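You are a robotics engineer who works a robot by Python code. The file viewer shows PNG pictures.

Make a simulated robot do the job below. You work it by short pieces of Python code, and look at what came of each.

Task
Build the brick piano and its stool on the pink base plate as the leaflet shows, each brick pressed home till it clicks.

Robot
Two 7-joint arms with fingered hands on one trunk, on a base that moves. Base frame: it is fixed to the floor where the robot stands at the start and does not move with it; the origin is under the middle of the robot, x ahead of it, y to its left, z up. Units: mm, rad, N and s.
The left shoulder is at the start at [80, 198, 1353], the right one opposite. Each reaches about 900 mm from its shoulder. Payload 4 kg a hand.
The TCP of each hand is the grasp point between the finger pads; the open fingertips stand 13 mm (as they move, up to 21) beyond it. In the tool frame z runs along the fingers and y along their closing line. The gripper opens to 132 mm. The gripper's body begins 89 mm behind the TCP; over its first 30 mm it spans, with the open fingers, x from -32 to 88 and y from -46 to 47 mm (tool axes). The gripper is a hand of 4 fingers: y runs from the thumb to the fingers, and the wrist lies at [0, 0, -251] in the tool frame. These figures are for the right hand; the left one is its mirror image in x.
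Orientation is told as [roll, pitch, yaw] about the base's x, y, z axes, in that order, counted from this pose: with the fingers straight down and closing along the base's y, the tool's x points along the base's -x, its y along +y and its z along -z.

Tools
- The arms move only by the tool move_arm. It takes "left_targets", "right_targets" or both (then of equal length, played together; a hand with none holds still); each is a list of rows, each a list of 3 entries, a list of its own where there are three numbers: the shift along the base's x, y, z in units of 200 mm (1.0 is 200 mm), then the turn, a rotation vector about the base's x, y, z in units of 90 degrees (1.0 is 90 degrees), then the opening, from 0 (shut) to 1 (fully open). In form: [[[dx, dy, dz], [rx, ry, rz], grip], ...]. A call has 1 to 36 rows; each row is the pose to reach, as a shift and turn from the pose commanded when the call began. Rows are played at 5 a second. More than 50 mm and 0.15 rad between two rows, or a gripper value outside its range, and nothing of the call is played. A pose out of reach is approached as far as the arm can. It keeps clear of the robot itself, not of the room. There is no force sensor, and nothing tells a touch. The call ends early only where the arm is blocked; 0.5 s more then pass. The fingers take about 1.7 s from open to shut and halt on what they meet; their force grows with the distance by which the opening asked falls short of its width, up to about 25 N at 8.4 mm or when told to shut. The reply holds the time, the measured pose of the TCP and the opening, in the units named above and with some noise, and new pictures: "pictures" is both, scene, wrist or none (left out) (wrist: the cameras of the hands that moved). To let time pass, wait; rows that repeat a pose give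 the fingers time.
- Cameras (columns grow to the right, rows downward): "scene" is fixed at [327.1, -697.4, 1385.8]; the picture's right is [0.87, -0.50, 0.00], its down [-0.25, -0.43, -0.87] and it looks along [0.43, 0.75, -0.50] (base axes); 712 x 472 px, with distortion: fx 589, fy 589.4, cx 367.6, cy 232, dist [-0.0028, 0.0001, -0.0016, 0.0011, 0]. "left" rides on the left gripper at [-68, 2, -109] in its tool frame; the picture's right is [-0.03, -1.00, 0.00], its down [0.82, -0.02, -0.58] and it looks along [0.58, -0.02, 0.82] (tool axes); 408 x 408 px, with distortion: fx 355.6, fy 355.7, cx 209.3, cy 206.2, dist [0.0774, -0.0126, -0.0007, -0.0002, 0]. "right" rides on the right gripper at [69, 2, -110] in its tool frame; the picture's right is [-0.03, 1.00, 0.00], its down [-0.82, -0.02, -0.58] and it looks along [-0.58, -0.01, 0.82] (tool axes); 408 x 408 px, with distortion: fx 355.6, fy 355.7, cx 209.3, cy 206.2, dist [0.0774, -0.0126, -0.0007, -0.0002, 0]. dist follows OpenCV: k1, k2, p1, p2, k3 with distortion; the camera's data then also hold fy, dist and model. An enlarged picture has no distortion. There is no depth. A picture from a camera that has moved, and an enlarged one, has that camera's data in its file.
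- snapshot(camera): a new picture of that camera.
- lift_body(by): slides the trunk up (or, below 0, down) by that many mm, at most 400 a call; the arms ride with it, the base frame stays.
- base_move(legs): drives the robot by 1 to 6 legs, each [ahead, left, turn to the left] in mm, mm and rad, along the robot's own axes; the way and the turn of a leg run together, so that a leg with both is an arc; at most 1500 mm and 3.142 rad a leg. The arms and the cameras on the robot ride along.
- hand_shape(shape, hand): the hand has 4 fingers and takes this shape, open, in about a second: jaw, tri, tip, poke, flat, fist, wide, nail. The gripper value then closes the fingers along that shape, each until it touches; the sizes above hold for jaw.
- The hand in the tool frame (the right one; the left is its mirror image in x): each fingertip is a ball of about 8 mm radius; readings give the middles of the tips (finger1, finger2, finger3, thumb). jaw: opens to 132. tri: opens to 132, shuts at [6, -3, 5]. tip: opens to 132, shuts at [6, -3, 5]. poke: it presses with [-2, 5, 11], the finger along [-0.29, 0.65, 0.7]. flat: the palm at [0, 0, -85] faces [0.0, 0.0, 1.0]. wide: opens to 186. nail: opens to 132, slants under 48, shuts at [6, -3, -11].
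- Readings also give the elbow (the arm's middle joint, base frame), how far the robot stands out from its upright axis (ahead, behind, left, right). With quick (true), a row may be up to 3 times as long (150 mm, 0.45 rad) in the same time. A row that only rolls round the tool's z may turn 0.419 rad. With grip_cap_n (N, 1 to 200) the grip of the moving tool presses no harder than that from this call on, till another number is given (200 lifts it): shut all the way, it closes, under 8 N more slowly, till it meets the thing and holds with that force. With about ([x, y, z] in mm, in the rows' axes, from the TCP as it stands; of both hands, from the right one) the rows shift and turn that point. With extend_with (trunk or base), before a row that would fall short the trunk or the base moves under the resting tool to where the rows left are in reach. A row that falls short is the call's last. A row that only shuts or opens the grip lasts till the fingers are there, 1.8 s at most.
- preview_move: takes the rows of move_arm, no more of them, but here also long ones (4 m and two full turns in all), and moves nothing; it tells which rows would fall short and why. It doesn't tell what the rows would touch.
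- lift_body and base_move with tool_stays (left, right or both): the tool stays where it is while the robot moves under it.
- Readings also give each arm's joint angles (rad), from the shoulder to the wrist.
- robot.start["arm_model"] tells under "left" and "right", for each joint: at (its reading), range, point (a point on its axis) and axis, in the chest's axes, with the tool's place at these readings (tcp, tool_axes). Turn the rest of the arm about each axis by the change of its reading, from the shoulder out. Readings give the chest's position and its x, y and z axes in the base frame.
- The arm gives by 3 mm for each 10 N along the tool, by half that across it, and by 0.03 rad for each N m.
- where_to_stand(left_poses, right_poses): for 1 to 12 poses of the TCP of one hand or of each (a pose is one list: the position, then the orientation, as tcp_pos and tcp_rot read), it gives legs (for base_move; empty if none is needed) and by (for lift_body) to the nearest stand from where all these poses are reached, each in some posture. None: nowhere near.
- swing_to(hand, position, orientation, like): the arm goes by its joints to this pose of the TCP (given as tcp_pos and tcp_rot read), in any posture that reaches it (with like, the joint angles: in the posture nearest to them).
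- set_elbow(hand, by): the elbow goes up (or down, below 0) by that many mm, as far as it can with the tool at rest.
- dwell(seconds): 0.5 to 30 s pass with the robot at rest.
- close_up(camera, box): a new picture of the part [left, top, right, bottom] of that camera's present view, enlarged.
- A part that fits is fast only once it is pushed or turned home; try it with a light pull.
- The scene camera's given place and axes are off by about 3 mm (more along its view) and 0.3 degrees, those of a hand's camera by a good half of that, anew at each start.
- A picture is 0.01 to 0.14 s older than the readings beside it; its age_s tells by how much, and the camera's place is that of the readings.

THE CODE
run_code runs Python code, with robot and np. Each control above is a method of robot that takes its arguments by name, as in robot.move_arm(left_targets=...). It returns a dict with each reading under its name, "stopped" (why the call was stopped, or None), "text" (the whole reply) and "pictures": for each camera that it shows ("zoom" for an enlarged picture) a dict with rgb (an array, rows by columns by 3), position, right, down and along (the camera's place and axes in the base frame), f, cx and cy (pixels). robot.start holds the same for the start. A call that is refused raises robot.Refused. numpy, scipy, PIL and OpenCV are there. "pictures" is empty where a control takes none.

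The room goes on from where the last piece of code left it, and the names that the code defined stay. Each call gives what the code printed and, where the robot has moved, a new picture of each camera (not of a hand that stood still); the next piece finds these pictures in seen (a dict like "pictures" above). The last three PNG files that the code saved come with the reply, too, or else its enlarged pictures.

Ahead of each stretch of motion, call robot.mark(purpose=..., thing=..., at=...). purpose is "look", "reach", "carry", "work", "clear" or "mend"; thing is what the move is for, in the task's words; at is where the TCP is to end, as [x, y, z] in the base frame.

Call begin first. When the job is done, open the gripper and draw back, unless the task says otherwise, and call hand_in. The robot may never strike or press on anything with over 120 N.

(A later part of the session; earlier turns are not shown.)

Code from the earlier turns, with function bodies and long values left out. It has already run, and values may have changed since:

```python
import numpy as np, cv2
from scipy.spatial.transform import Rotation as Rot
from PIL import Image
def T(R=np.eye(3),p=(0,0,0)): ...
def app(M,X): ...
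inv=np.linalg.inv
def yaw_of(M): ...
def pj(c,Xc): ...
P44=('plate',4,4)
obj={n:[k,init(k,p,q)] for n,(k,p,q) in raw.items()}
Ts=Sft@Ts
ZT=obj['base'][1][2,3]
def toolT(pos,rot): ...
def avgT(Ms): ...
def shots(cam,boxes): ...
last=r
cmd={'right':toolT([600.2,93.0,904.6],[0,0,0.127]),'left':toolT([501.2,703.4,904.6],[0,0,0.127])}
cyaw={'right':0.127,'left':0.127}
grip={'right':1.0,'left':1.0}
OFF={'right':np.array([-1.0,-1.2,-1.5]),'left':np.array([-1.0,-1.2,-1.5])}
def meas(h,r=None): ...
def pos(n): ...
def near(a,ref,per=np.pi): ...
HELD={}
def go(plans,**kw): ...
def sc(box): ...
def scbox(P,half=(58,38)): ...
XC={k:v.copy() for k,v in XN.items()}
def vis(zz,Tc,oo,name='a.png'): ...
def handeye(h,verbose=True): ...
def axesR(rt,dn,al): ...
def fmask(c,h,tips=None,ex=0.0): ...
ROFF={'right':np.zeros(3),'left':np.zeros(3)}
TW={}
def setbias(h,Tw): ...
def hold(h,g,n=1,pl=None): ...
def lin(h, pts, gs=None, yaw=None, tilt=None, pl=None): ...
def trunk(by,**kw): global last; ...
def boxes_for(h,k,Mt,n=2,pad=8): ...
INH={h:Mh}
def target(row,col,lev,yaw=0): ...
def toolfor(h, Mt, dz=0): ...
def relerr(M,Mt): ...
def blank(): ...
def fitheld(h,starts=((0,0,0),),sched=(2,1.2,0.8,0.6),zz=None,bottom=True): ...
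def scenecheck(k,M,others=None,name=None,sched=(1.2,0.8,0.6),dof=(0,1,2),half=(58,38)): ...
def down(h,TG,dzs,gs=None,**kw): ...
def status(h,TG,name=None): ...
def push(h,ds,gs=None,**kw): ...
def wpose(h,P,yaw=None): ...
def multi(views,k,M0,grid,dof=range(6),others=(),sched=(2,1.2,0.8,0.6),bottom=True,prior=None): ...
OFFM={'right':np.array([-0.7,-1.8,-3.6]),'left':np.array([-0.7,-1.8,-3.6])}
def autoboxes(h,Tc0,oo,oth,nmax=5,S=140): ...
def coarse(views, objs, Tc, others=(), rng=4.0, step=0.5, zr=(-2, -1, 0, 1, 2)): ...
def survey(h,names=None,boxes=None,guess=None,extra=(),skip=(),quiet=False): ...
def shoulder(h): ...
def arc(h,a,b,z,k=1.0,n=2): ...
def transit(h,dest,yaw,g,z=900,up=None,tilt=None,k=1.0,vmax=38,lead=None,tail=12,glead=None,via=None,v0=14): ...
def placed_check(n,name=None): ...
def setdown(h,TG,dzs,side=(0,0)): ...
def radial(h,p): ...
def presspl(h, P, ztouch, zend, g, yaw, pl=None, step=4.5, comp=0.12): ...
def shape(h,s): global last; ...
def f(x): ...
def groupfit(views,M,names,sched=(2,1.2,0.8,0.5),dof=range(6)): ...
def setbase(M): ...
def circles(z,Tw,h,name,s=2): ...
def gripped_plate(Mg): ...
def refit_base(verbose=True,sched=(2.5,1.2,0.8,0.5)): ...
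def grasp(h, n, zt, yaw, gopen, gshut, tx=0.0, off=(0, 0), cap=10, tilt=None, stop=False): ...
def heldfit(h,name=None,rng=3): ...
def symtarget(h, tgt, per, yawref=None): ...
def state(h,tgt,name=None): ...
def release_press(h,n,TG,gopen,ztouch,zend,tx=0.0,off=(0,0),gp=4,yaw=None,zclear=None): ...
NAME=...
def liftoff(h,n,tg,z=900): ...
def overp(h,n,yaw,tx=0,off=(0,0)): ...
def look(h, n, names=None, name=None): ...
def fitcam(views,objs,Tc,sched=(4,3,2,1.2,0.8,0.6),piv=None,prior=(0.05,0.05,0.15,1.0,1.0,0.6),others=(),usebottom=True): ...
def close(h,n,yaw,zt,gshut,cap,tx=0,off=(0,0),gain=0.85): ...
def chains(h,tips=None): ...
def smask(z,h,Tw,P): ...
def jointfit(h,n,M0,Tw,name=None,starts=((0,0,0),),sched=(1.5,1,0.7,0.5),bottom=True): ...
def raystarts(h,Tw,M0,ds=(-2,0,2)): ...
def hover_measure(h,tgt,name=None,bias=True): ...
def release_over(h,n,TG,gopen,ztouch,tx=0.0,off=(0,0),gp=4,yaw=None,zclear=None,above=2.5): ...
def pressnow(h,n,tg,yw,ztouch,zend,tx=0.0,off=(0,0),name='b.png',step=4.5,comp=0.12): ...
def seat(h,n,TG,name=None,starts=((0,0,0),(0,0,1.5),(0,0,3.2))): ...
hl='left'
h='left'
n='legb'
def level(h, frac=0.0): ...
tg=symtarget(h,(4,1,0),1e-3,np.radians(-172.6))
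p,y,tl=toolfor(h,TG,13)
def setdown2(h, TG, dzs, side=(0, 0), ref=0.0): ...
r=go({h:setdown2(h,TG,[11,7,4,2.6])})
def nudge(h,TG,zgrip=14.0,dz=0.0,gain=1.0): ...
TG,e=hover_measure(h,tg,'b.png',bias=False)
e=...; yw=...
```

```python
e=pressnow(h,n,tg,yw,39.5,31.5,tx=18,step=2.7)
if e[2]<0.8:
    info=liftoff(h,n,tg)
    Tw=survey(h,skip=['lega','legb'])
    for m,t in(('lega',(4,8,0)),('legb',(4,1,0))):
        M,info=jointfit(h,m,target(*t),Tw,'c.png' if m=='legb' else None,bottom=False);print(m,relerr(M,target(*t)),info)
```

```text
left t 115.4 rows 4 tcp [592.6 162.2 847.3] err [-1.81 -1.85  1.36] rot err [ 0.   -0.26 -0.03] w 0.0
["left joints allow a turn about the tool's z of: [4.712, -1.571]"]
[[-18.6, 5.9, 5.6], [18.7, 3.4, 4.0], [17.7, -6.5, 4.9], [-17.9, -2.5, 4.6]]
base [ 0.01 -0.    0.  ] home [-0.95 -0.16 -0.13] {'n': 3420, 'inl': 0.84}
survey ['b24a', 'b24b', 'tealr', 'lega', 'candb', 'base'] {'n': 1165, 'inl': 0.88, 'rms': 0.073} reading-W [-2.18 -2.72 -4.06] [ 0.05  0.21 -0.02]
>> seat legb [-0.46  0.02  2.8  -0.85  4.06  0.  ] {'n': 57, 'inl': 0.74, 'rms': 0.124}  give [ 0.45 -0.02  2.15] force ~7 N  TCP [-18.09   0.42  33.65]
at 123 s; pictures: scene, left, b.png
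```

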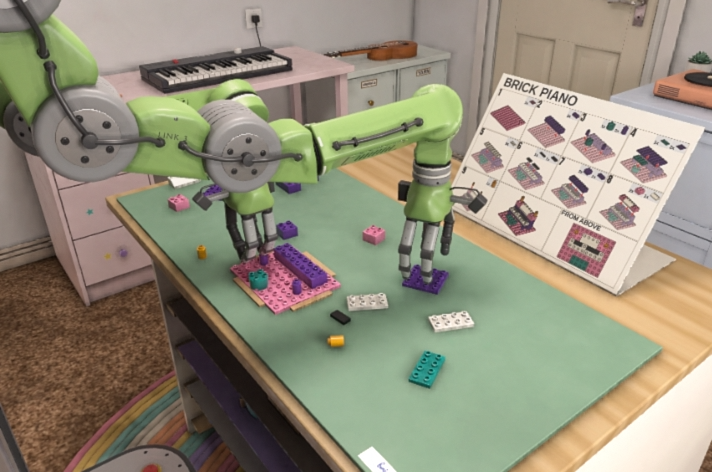

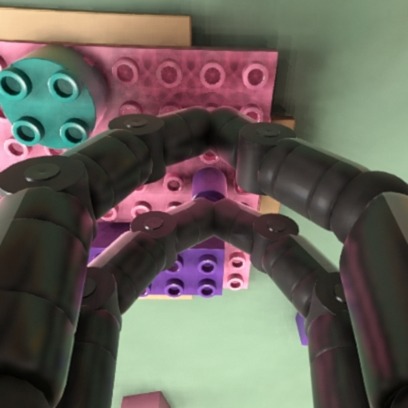

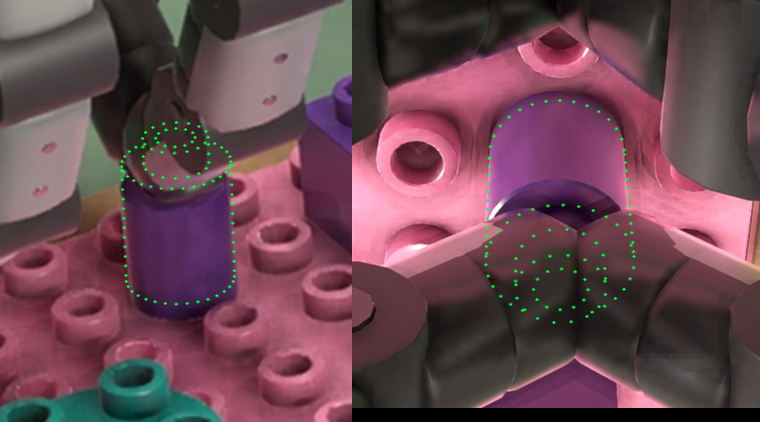

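```python
Tw=TW[h]
for m,t in(('legb',(4,1,0)),):
    M,info=jointfit(h,m,target(*t),Tw,'c.png',starts=((0,0,0),(0,0,0.7)),bottom=True,sched=(0.8,0.6,0.5));print(m,relerr(M,target(*t)),info)
obj['legb'][1]=M
z=sc(scbox(app(target(4,4.5,0),[0,0,10]),(50,33)));Image.fromarray(cv2.resize(z['rgb'],None,fx=2,fy=2,interpolation=cv2.INTER_CUBIC)).save('b.png')
```

```text
legb [-0.04  0.05  0.44  0.26 -0.78 -0.  ] {'n': 122, 'inl': 0.79, 'rms': 0.069}
at 126 s; pictures: c.png, b.png
```

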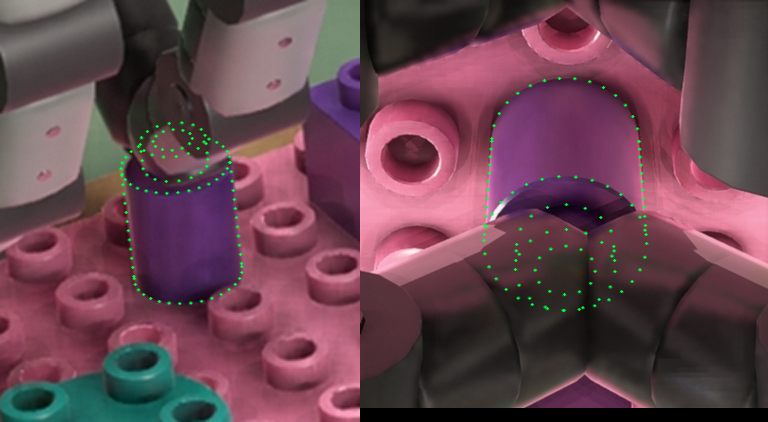

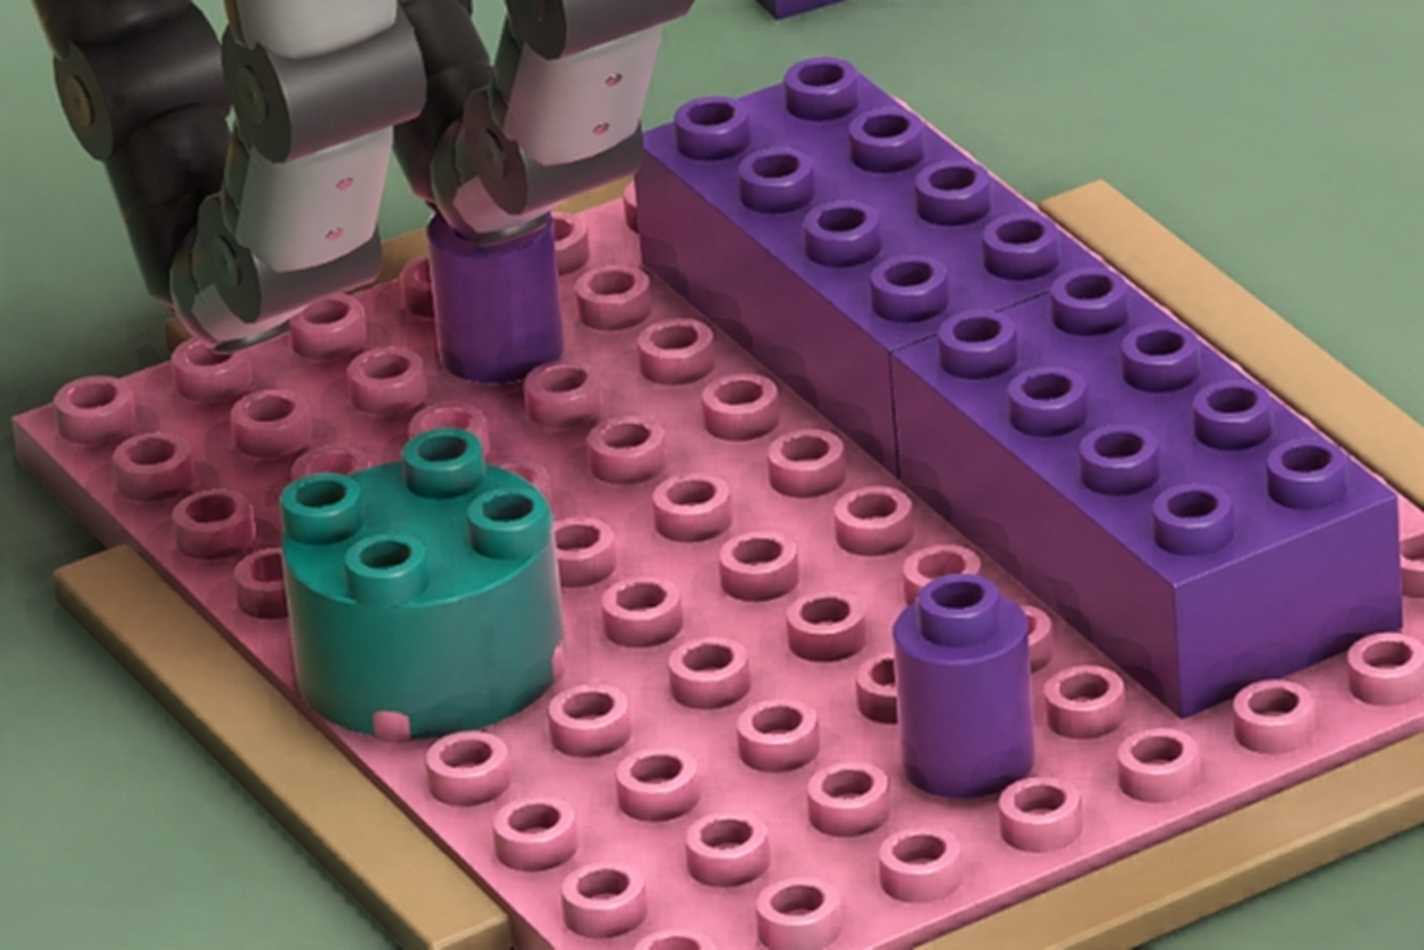

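```python
a=cmd[h][:3,3].copy()
r=go({h:lin(h,[a+[0,0,-2.5],a+[0,0,-2.5],a+[0,0,2],a+[0,0,3.5],a+[0,0,4]],[1.5/132,1.5/132,1.5/132,10/132,16/132])})
info=liftoff(h,n,tg)
Tw=survey(h,skip=['lega','legb'])
for m,t in(('lega',(4,8,0)),('legb',(4,1,0))):
    M,info=jointfit(h,m,target(*t),Tw,'c.png' if m=='legb' else None,bottom=True,sched=(1,0.7,0.5));print(m,relerr(M,target(*t)),info)
```

```text
left t 129.9 rows 5 tcp [593.7 161.4 850.9] err [-0.71 -2.65  0.96] rot err [ 0.09 -0.02 -0.09] w 15.4
["left joints allow a turn about the tool's z of: [4.538, -1.571]"]
left t 131.4 rows 5 tcp [594.7 164.9 901.6] err [0.29 0.85 1.6 ] rot err [-0.01 -0.14 -0.09] w 15.9
["left joints allow a turn about the tool's z of: [4.538, -1.92]"]
base [-0.03 -0.13  0.08] home [-0.98 -0.29 -0.05] {'n': 3407, 'inl': 0.86}
check legb [-0.09  0.    0.  ] {'n': 89, 'inl': 0.65, 'rms': 0.187}
survey ['b24b', 'tealr', 'candb', 'base'] {'n': 2842, 'inl': 0.87, 'rms': 0.094} reading-W [-0.24 -2.31 -2.92] [ 0.16  0.15 -0.04]
lega [-0.19  0.15  0.21 -0.46  1.41 -0.  ] {'n': 165, 'inl': 0.83, 'rms': 0.094}
legb [-0.23  0.07  0.    0.04  0.69 -0.  ] {'n': 219, 'inl': 0.74, 'rms': 0.144}
at 131 s; pictures: scene, left, c.png
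```

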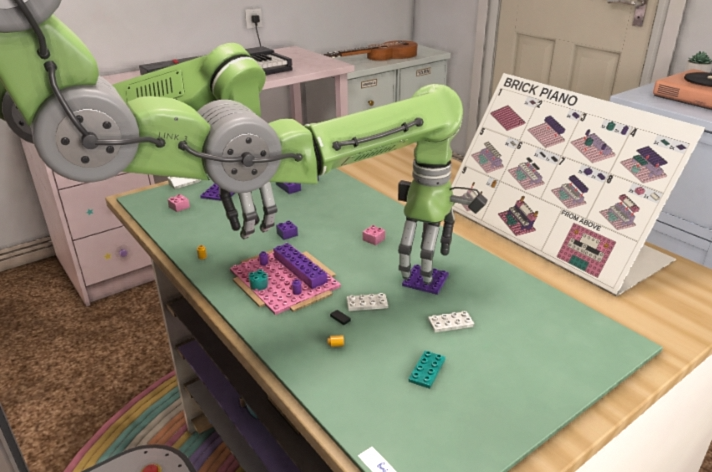

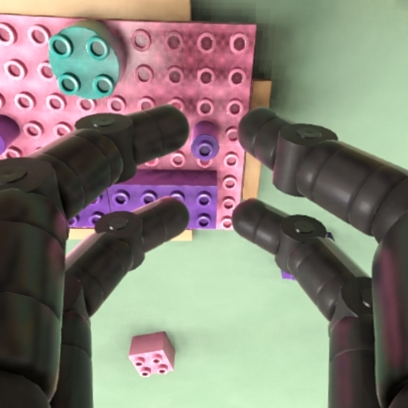

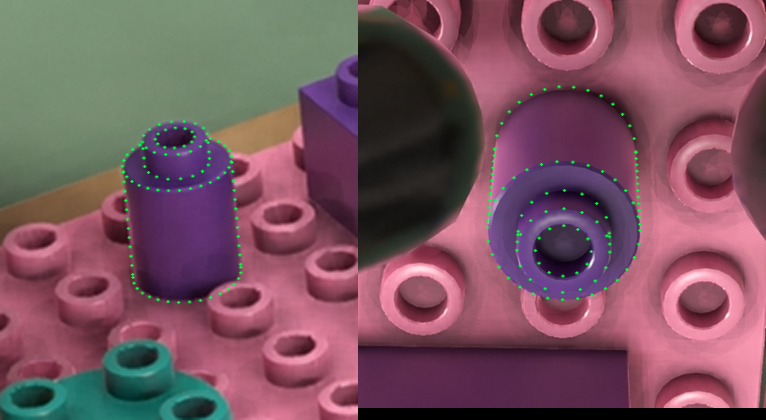

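```python
setbias(hl,Tw);OFF[hl]=np.array([-0.3,-1.0,-4.3]);ROFF[hl]=np.radians([0.12,0.15,-0.08])
h='right';n='p44a'
look(h,n)
ywL=near(yaw_of(obj['p44b'][1]),np.radians(-225),np.pi/2);pL=overp(hl,'p44b',ywL)
plL=transit(hl,pL+[0,0,48],ywL,78/132,z=905,via=[],vmax=36,lead=0,tail=25)
ywR=near(yaw_of(obj[n][1]),cyaw[h],np.pi/2);pR=overp(h,n,ywR)
plR=lin(h,[pR+[0,0,z] for z in(42,36,29,23,19,17,16.5)],[g/132 for g in(78,76,74,74,74,74,74)],yaw=ywR,tilt=ROFF[h])
plR=[(cmd[h],cyaw[h],grip[h])]*max(0,len(plL)-len(plR))+plR
robot.mark(purpose='reach',thing=NAME[n],at=[float(v) for v in pR+[0,0,16.5]])
r=go({h:plR,hl:plL});print(r['right_fingertips'])
o=OFF[h].copy();look(h,n);print('give',o-OFF[h])
z=sc(scbox(app(TW[h],[0,0,5]),(45,30)));circles(z,TW[h],h,'a.png')
```

```text
survey ['wpa', 'p44a'] {'n': 1417, 'inl': 0.93, 'rms': 0.088} reading-W [-2.79 -2.51 -4.9 ] [ 0.1  -0.06  0.03]
look p44a [0.04 0.01 0.03] {'n': 864, 'inl': 0.89, 'rms': 0.101} in tool [ 0.71  0.15 44.6 ] OFF [-1.37 -1.71 -2.8 ] [ 0.2  -0.31  0.37]
right t 134.6 rows 14 tcp [837.4 -16.3 824.9] err [ 1.62  0.24 -0.2 ] rot err [-0.29  0.24 -0.48] w 73.7
left t 134.6 rows 14 tcp [636.1 496.  854.6] err [-0.7  -0.15 -0.5 ] rot err [-0.28  0.09  0.14] w 78.1
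["left joints allow a turn about the tool's z of: [2.793, -3.491]", "right joints allow a turn about the tool's z of: [4.363, -1.745]"]
[[17.8, 45.3, 4.8], [-18.4, 43.7, 6.4], [-18.1, -43.9, 4.4], [17.3, -44.6, 4.7]]
survey ['wpa', 'p44a'] {'n': 1428, 'inl': 0.95, 'rms': 0.083} reading-W [-0.49 -2.39 -3.79] [ 0.05 -0.1   0.03]
look p44a [0.07 0.03 0.  ] {'n': 856, 'inl': 0.91, 'rms': 0.089} in tool [ 0.35  1.08 17.29] OFF [-2.11 -2.63 -3.59] [ 0.34 -0.34  0.51]
give [0.74 0.92 0.79]
at 135 s; pictures: scene, right, left, a.png
```

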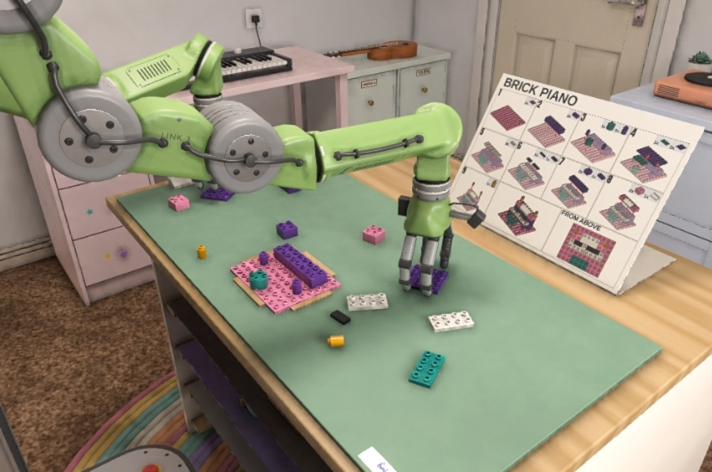

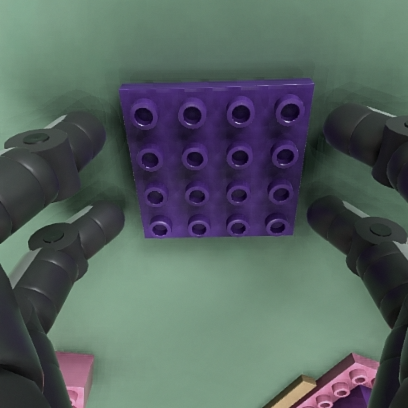

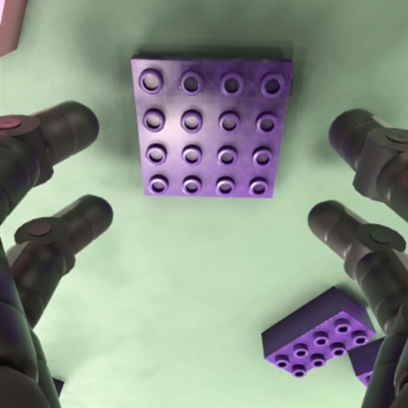

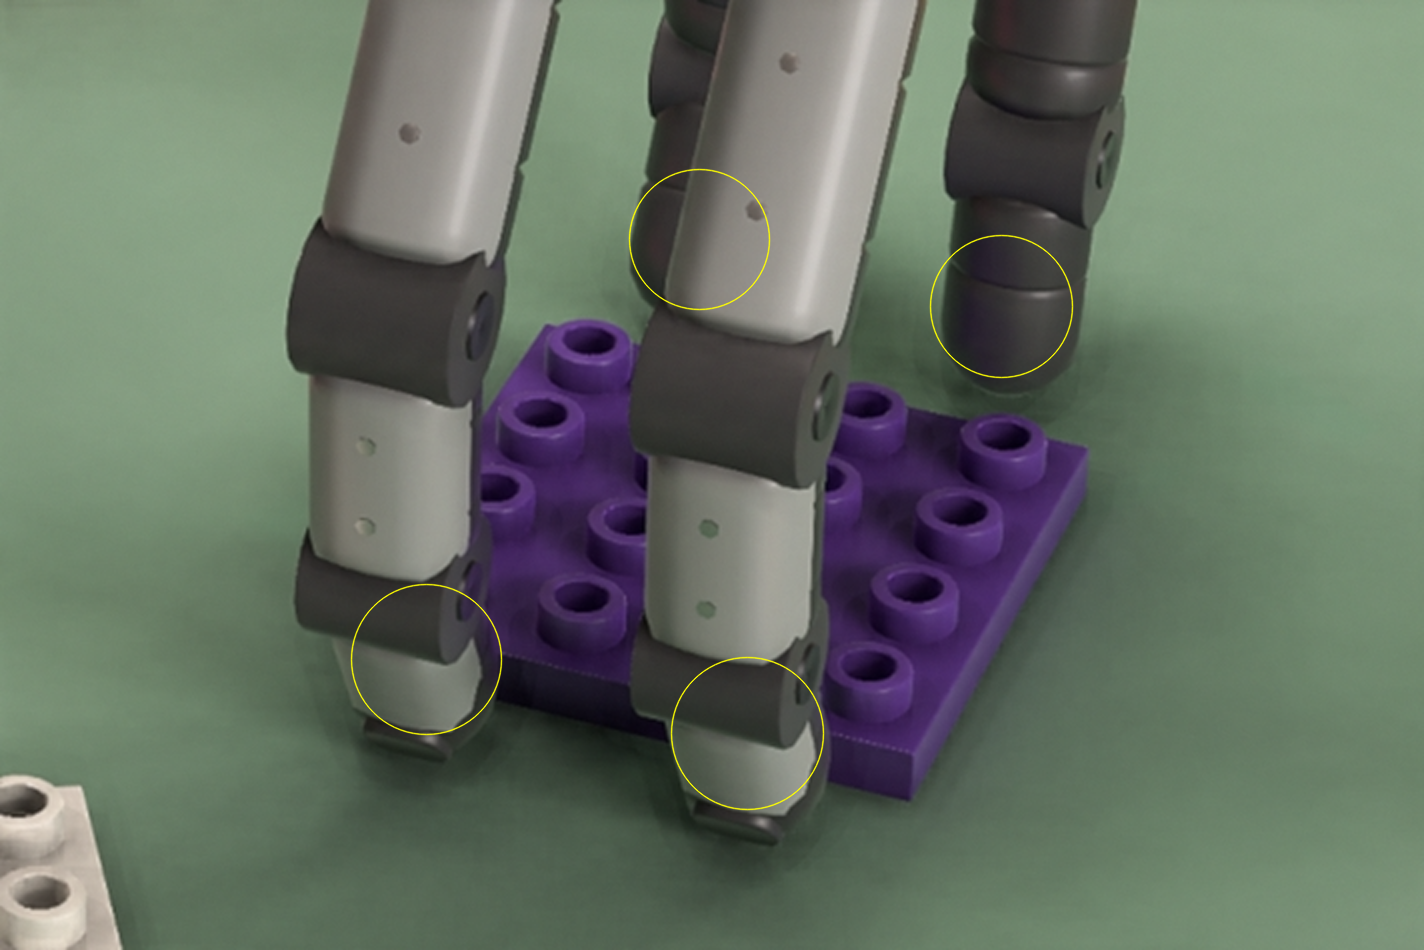

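```python
pR=overp(h,n,ywR)
r=go({h:lin(h,[pR+[0,0,15.3],pR+[0,0,14.0]])});print(r['right_fingertips'])
o=OFF[h].copy();Tw=survey(h);print('TCP over mat',Tw[2,3]-ZT,'give',Tw[:3,3]-(cmd[h][:3,3]-OFF[h]),(inv(Tw)@obj[n][1])[:3,3]);blank()
```

```text
right t 135.4 rows 2 tcp [836.7 -16.8 823.5] err [1.6  0.7  1.69] rot err [-0.2   0.31 -0.48] w 73.7
["right joints allow a turn about the tool's z of: [4.363, -1.745]"]
[[17.8, 45.3, 4.8], [-18.1, 44.4, 5.2], [-18.1, -43.9, 4.4], [17.3, -44.6, 4.7]]
survey ['wpa', 'p44a'] {'n': 1480, 'inl': 0.95, 'rms': 0.084} reading-W [-0.57 -1.8  -3.9 ] [ 0.09 -0.07  0.05]
TCP over mat 15.99243946022898 give [ 0.05 -0.13  2.  ] [-0.15 -0.07 16.  ]
at 135 s; pictures: scene
```

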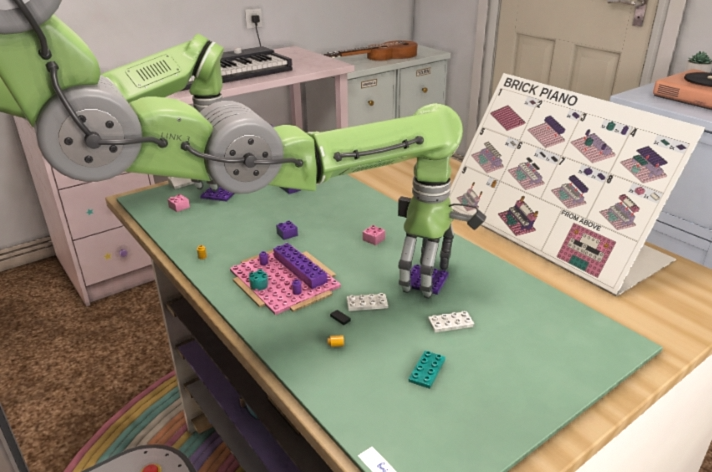

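```python
a=cmd[h][:3,3].copy();pl=lin(h,[a+[0,0,2.2]],[68/132]);pl+=hold(h,58.5/132,1,pl)
r=go({h:pl},grip_cap_n=8);print(r['right_fingertips'])
HELD[h]=n;INH[h]=inv(Tw)@obj[n][1];heldfit(h)
tg=symtarget(h,(2.5,6.5,19.2),np.pi/2,np.radians(97.4));TG=target(*tg)
robot.mark(purpose='carry',thing=NAME[n],at=[float(v) for v in toolfor(h,TG,3)[0]])
a=cmd[h][:3,3].copy()
r=go({h:lin(h,[a+[0,0,d] for d in(5,13,28,48)])});print(r['right_fingertips']);info=heldfit(h,'a.png')
```

```text
right t 136.5 rows 2 tcp [836.7 -18.1 824.7] err [ 1.6  -0.6   0.69] rot err [-0.29  0.24 -0.48] w 58.7
["right joints allow a turn about the tool's z of: [4.363, -1.745]"]
[[17.9, 36.9, 5.3], [-17.1, 37.0, 4.5], [-17.3, -38.0, 5.2], [18.1, -37.2, 4.6]]
held p44a pos [-0.3   0.17 17.93] change [-0.15 -0.24 -1.94  0.17  0.24  0.12] {'n': 826, 'inl': 0.91, 'rms': 0.091}
right t 137.9 rows 4 tcp [836.4 -17.6 873.5] err [ 1.3  -0.1   1.49] rot err [-0.29  0.24 -0.48] w 58.4
["right joints allow a turn about the tool's z of: [4.538, -1.745]"]
[[17.8, 37.0, 6.4], [-17.1, 37.0, 4.5], [-17.9, -36.9, 5.4], [18.1, -37.2, 4.6]]
held p44a pos [ 2.47  2.97 21.22] change [ 2.77 -2.83 -3.26  4.    1.12 -0.36] {'n': 830, 'inl': 0.18, 'rms': 0.198}
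at 138 s; pictures: scene, right, a.png
```

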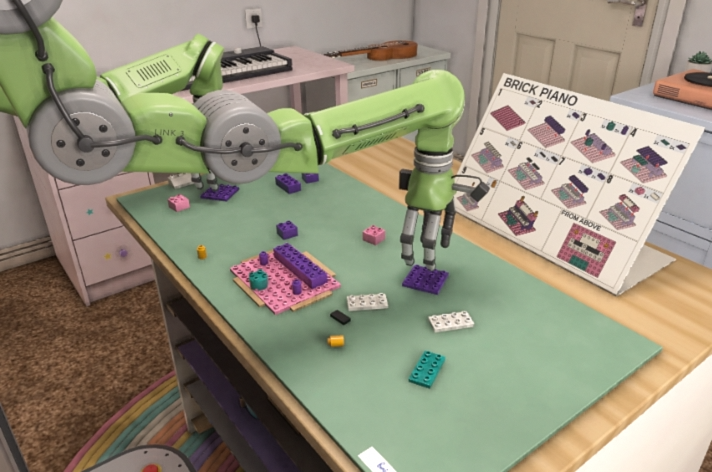

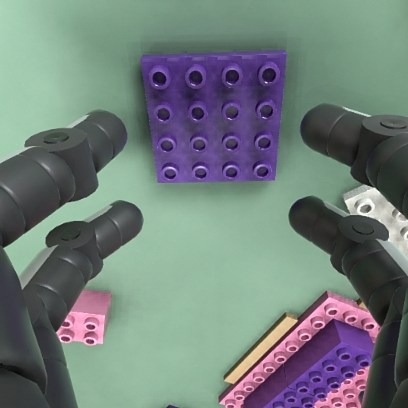

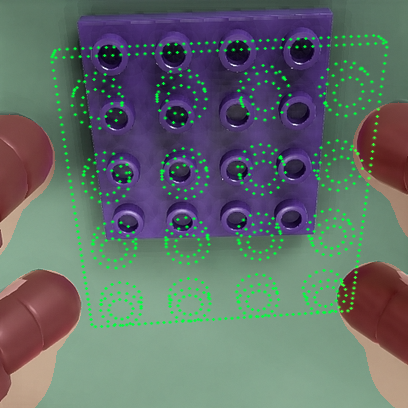

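```python
del HELD[h];look(h,n)
pR=overp(h,n,ywR);robot.mark(purpose='mend',thing=NAME[n],at=[float(v) for v in pR+[0,0,16]])
pl=lin(h,[pR+[0,0,z] for z in(52,38,26,19,15.5,14.5,14.5)],[g/132 for g in(68,72,72,70,70,70,70)],yaw=ywR,tilt=ROFF[h])
pl+=hold(h,52/132,1,pl)
r=go({h:pl},grip_cap_n=8);print(r['right_fingertips'])
Tw=T(p=-OFFM[h])@meas(h);HELD[h]=n;INH[h]=inv(T(p=(0,0,16.5))@toolT(pos(n),[0,0,ywR]))@obj[n][1];heldfit(h,'a.png')
z=sc(scbox(app(Tw,[0,0,5]),(45,30)));circles(z,obj[n][1]@inv(INH[h]),h,'b.png',s=1)
```

```text
survey ['wpb', 'p44a'] {'n': 1861, 'inl': 0.89, 'rms': 0.097} reading-W [-2.04 -2.27 -3.03] [ 0.06 -0.14  0.15]
look p44a [0.04 0.02 0.01] {'n': 865, 'inl': 0.86, 'rms': 0.108} in tool [-1.14  0.53 65.13] OFF [-3.34 -2.17 -4.51] [ 0.36 -0.38  0.63]
right t 140.5 rows 8 tcp [833.9 -19.2 823.8] err [-0.02 -2.14  2.41] rot err [-0.12  0.34 -0.28] w 58.5
["right joints allow a turn about the tool's z of: [4.363, -1.745]"]
[[18.3, 42.3, 4.8], [-17.9, 40.6, 4.9], [-18.1, -36.2, 5.1], [18.5, -35.7, 4.9]]
held p44a pos [ 0.07  3.37 16.05] change [ 0.07 -3.37  0.45  0.12  0.01 -1.33] {'n': 840, 'inl': 0.9, 'rms': 0.087}
at 140 s; pictures: scene, right, a.png, b.png
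```

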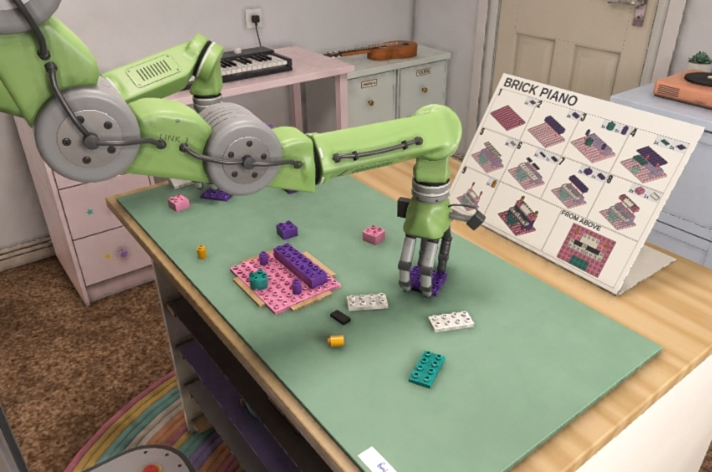

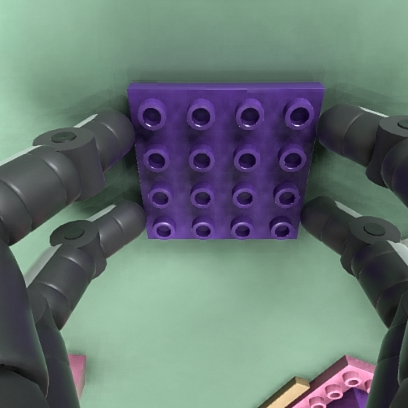

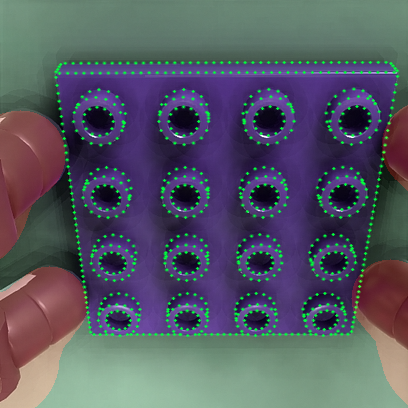

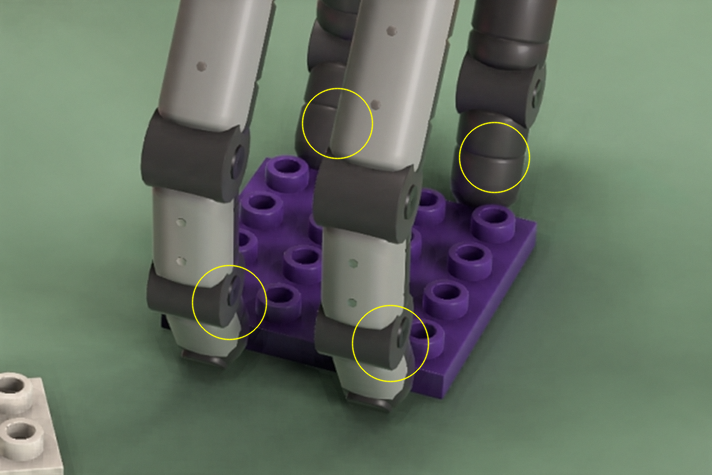

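```python
a=cmd[h][:3,3].copy()
r=go({h:lin(h,[a+[0,0,d] for d in(1.2,2,3,6,12,20)])});print(r['right_fingertips']);INH[h][1,3]=1.5;INH[h][2,3]=17.5;info=heldfit(h,'a.png')
```

```text
right t 142.1 rows 6 tcp [833.4 -18.2 842. ] err [-0.52 -1.14  0.61] rot err [ 0.02  0.16 -0.28] w 53.8
["right joints allow a turn about the tool's z of: [4.363, -1.745]"]
[[18.2, 35.4, 5.4], [-17.4, 34.8, 4.8], [-18.3, -34.3, 5.6], [18.2, -34.3, 5.2]]
held p44a pos [ 4.29  1.48 19.39] change [ 4.22  0.11 -1.89  1.11 -3.    0.04] {'n': 787, 'inl': 0.37, 'rms': 0.202}
at 142 s; pictures: scene, right, a.png
```

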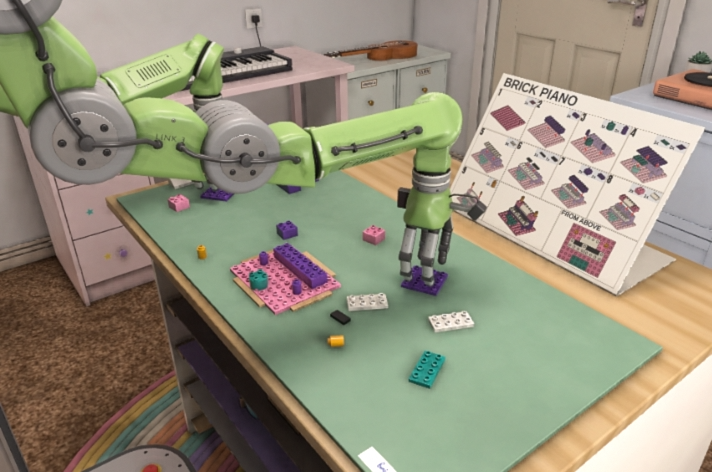

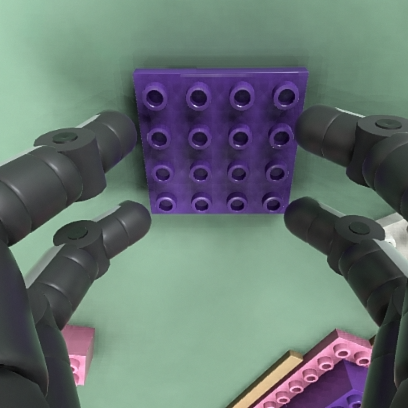

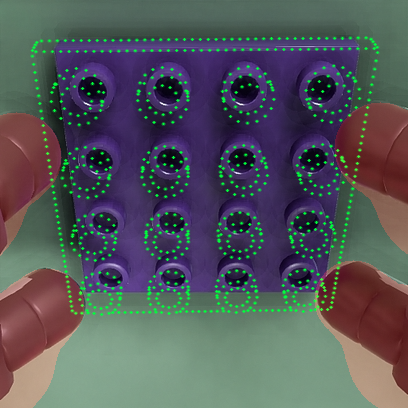

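```python
del HELD[h]
shape(h,'nail')
r=go({h:hold(h,72/132,1)});print(r['right_fingertips'])
zz=shots(h,[[0,0,408,408]]);Image.fromarray(zz[0]['rgb']).save('c.png')
Tw=T(p=-OFFM[h])@meas(h)
z=sc(scbox(app(Tw,[0,0,0]),(52,35)));circles(z,Tw,h,'b.png',s=2)
```

```text
nail None 143.0 124.9 [[18.0, 72.8, 5.7], [-18.5, 74.2, 6.4], [-17.8, -70.9, 6.1], [18.2, -70.6, 6.7]]
right t 145.1 rows 1 tcp [835.  -17.1 841.6] err [ 1.08 -0.04  0.21] rot err [-0.05  0.25 -0.28] w 72.6
["right joints allow a turn about the tool's z of: [4.363, -1.745]"]
[[17.8, 42.0, 4.5], [-17.7, 40.8, 5.5], [-18.1, -41.2, 4.5], [18.4, -43.8, 5.0]]
at 145 s; pictures: scene, right, c.png, b.png
```

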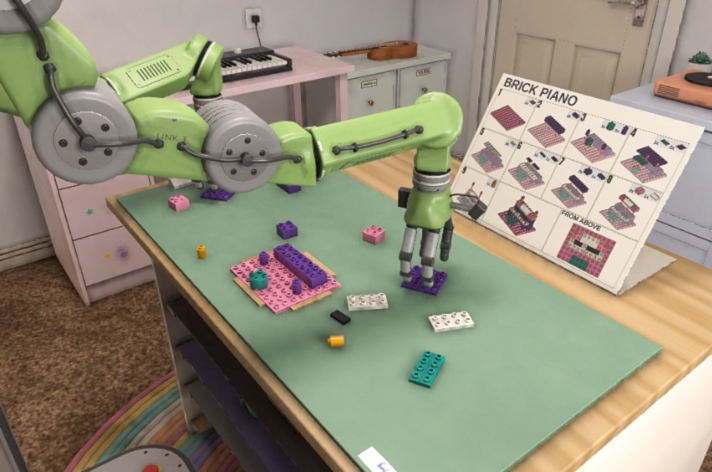

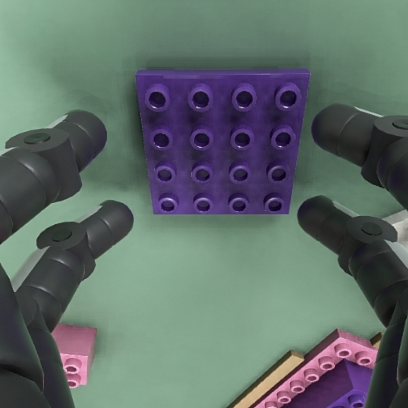

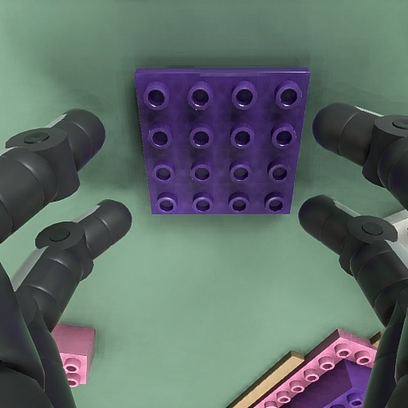

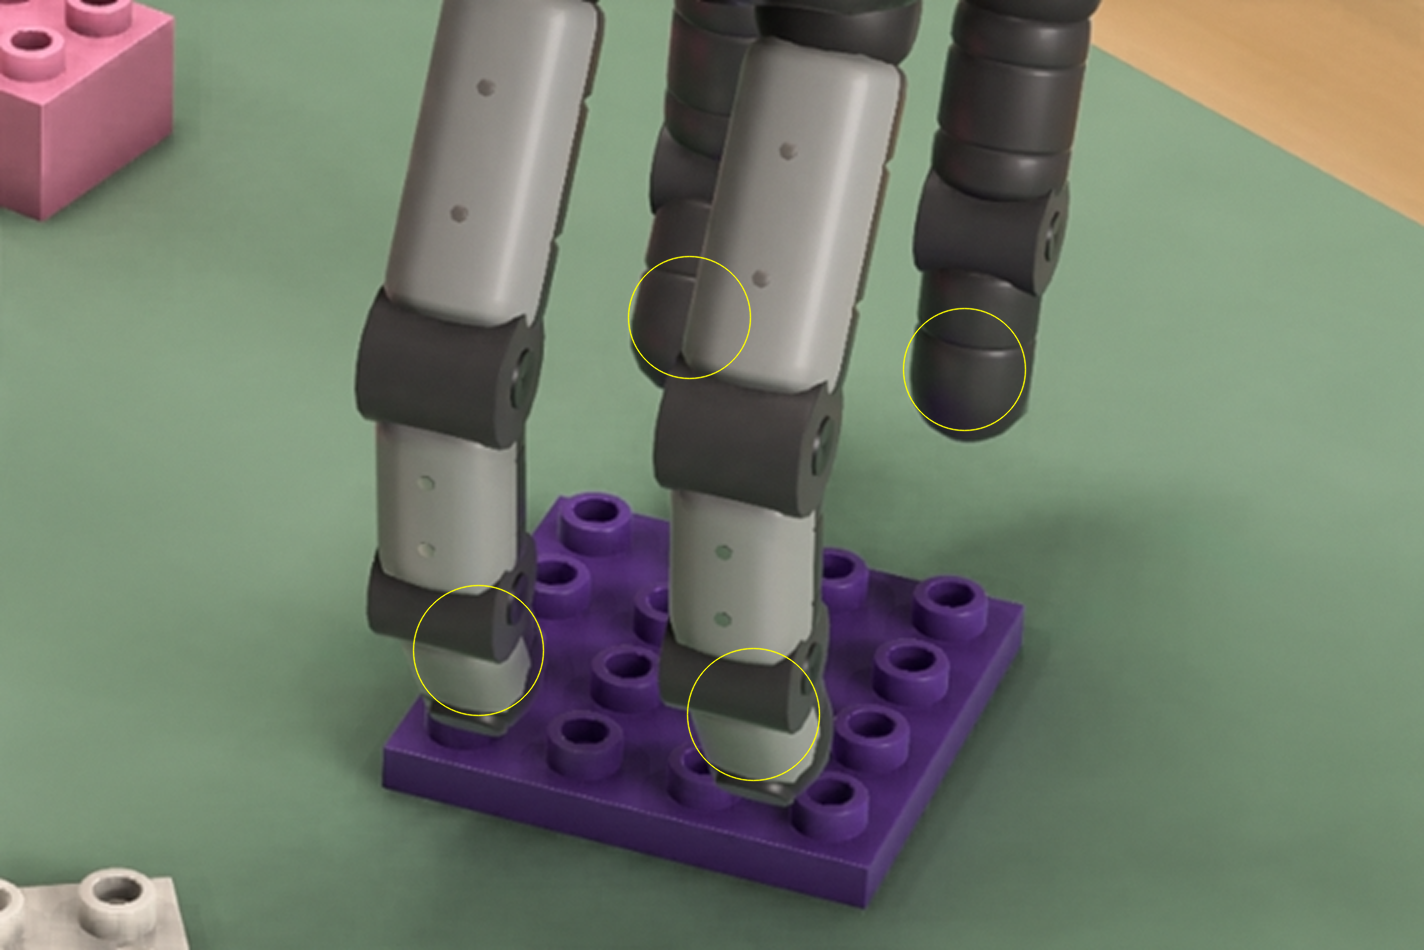

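```python
look(h,n)
ywR=near(yaw_of(obj[n][1]),cyaw[h],np.pi/2);pR=overp(h,n,ywR,-8)
pl=lin(h,[pR+[0,0,35]]*4,[g/132 for g in(60,48,38,32)],yaw=ywR,tilt=ROFF[h]);pl+=hold(h,32/132,1,pl)
r=go({h:pl});print(r['right_fingertips'])
look(h,n)
zz=shots(h,[[100,90,330,320]]);Image.fromarray(cv2.resize(zz[0]['rgb'],None,fx=2,fy=2,interpolation=cv2.INTER_CUBIC)).save('c.png')
z=sc(scbox(app(TW[h],[0,0,-5]),(52,35)));circles(z,TW[h],h,'b.png',s=2)
```

```text
survey ['wpa', 'p44a'] {'n': 1695, 'inl': 0.93, 'rms': 0.089} reading-W [-4.89 -3.58 -4.04] [ 0.03 -0.02 -0.64]
look p44a [ 0.06  0.06 -0.01] {'n': 866, 'inl': 0.89, 'rms': 0.098} in tool [-0.35  3.02 34.23] OFF [-5.97 -3.54 -4.25] [ 0.08 -0.27 -0.36]
right t 148.1 rows 5 tcp [836.7 -24.8 842.1] err [ 0.58  0.09 -0.05] rot err [-0.05  0.44 -0.22] w 31.1
["right joints allow a turn about the tool's z of: [4.363, -1.745]"]
[[18.2, 22.4, -10.9], [-18.0, 22.3, -10.3], [-17.8, -22.1, -11.0], [17.8, -24.0, -10.4]]
survey ['wpa', 'p44a'] {'n': 1135, 'inl': 0.89, 'rms': 0.096} reading-W [-5.37 -4.11 -4.45] [ 0.14  0.03 -0.56]
look p44a [0.06 0.02 0.06] {'n': 729, 'inl': 0.88, 'rms': 0.106} in tool [-7.41  0.25 35.15] OFF [-5.95 -4.2  -4.4 ] [ 0.19 -0.41 -0.34]
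at 148 s; pictures: scene, right, c.png, b.png
```

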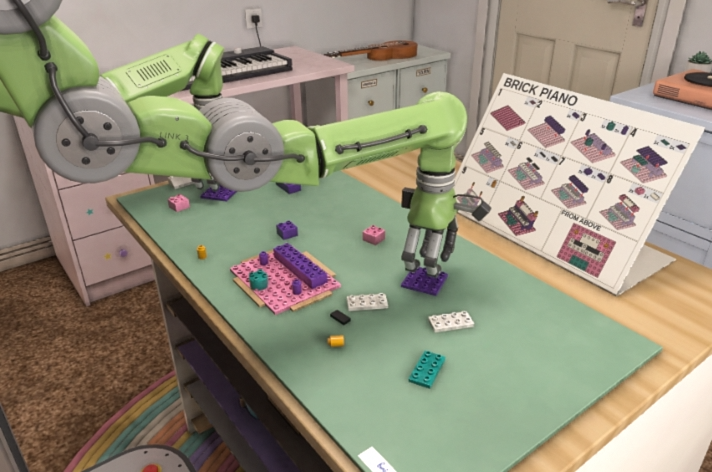

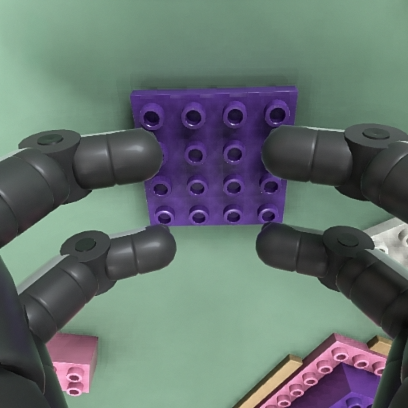

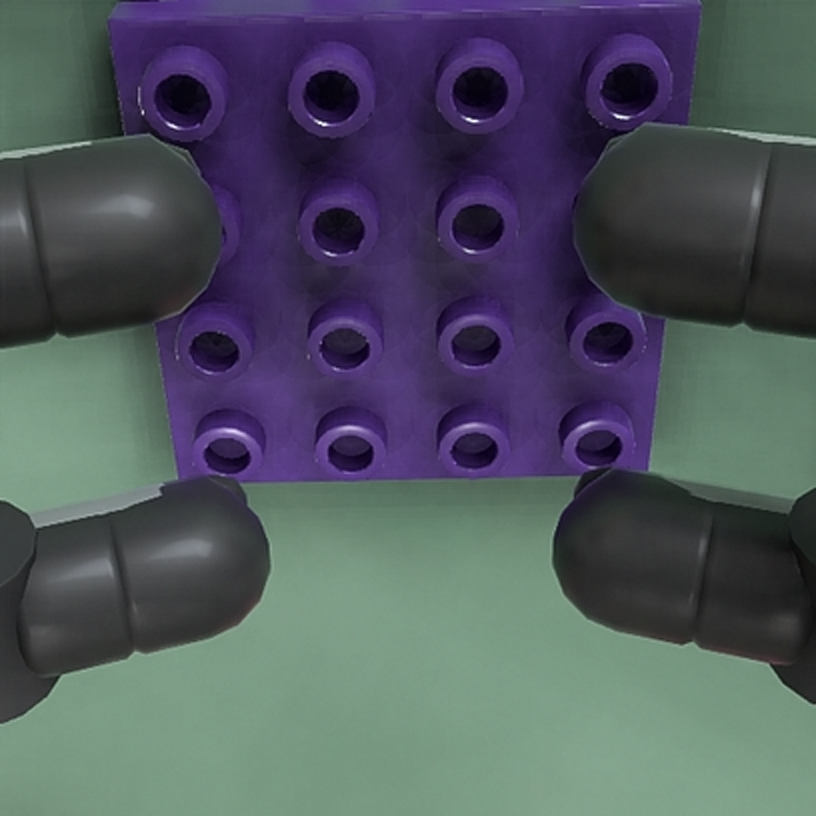

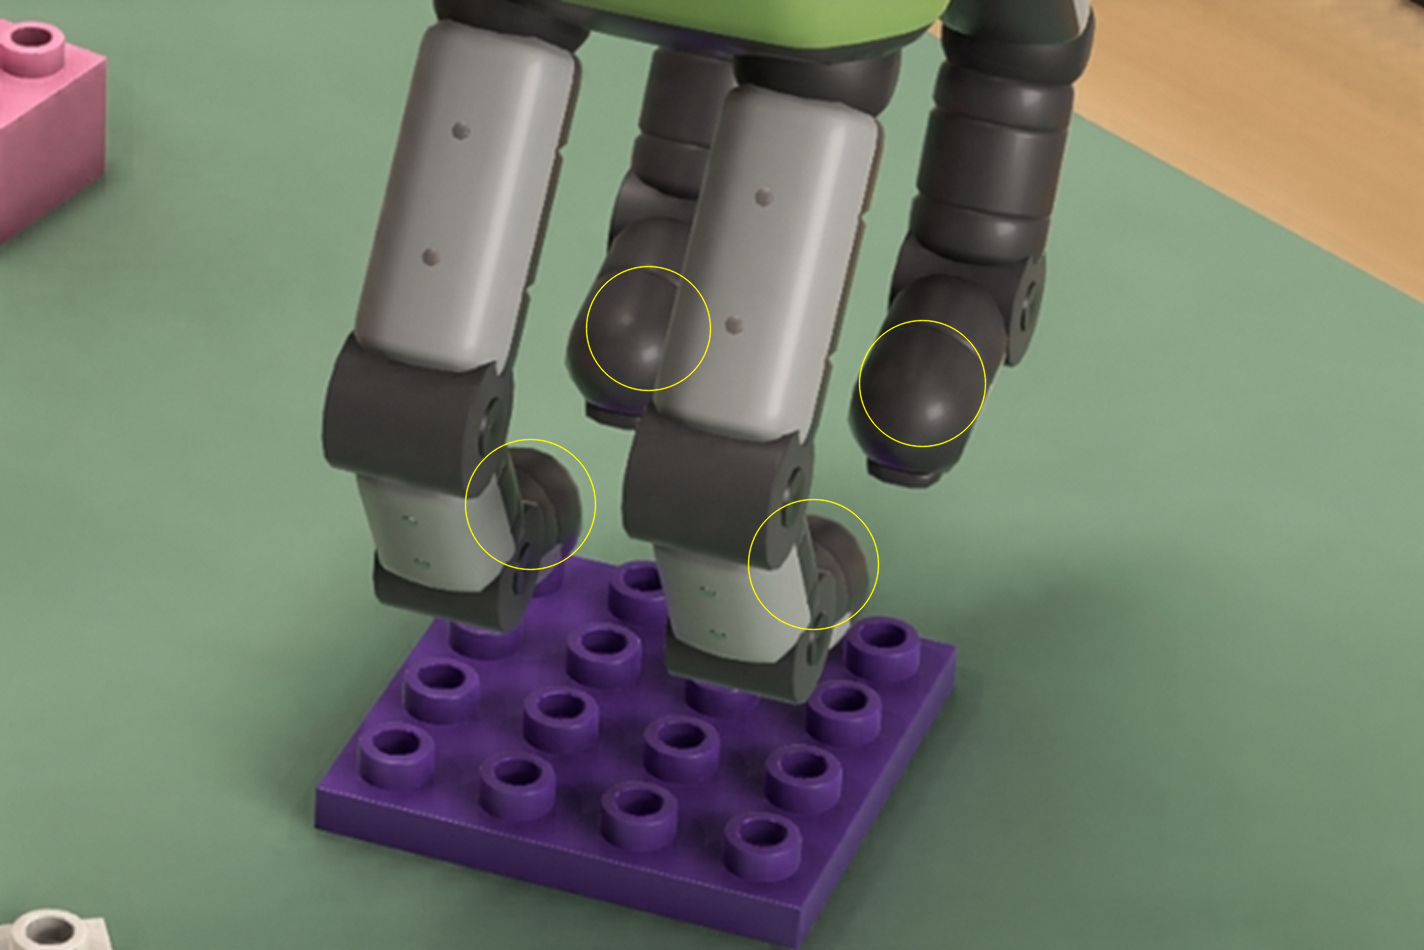

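```python
z=sc(scbox(app(obj[n][1],[0,0,20]),(52,35)))
M,info=multi([(z,Ts)],P44,obj[n][1],[(a,b,0) for a in(-3,0,3) for b in(-3,0,3)],dof=(0,1,5));print(relerr(M,obj[n][1]),info);obj[n][1]=M
OFFM[h]=np.array([-1.5,-2.0,-4.0])
Tw=survey(h,names=[n]);setbias(h,Tw);print(OFF[h],(inv(Tw)@M)[:3,3])
zt=sc(scbox(app(Tw,[0,-20,-5]),(30,20)));circles(zt,Tw,h,'b.png',s=1.5)
za=shots(h,[[120,115,190,185],[125,210,195,280],[250,110,320,180],[245,210,315,280]])
ims=[]
for c in za:
    im=c['rgb'].copy()
    for p in last['right_fingertips']:
        C=app(inv(XC[h]),p);uv=pj(c,C);cv2.circle(im,(int(uv[0]),int(uv[1])),int(8*c['f']/C[2]),(255,255,0),1,cv2.LINE_AA)
    ims.append(np.clip(im.astype(float)*1.6,0,255).astype(np.uint8))
Image.fromarray(np.hstack(ims)).save('c.png')
```

```text
[-0.51 -4.4   0.    0.    0.   -0.65] {'n': 897, 'inl': 0.75, 'rms': 0.081}
survey ['p44a'] {'n': 1550, 'inl': 0.92, 'rms': 0.095} reading-W [-1.53 -1.84 -4.43] [ 0.16 -0.01 -0.01]
[-2.11 -1.93 -4.39] [-7.45  0.26 35.13]
at 148 s; pictures: b.png, c.png
```

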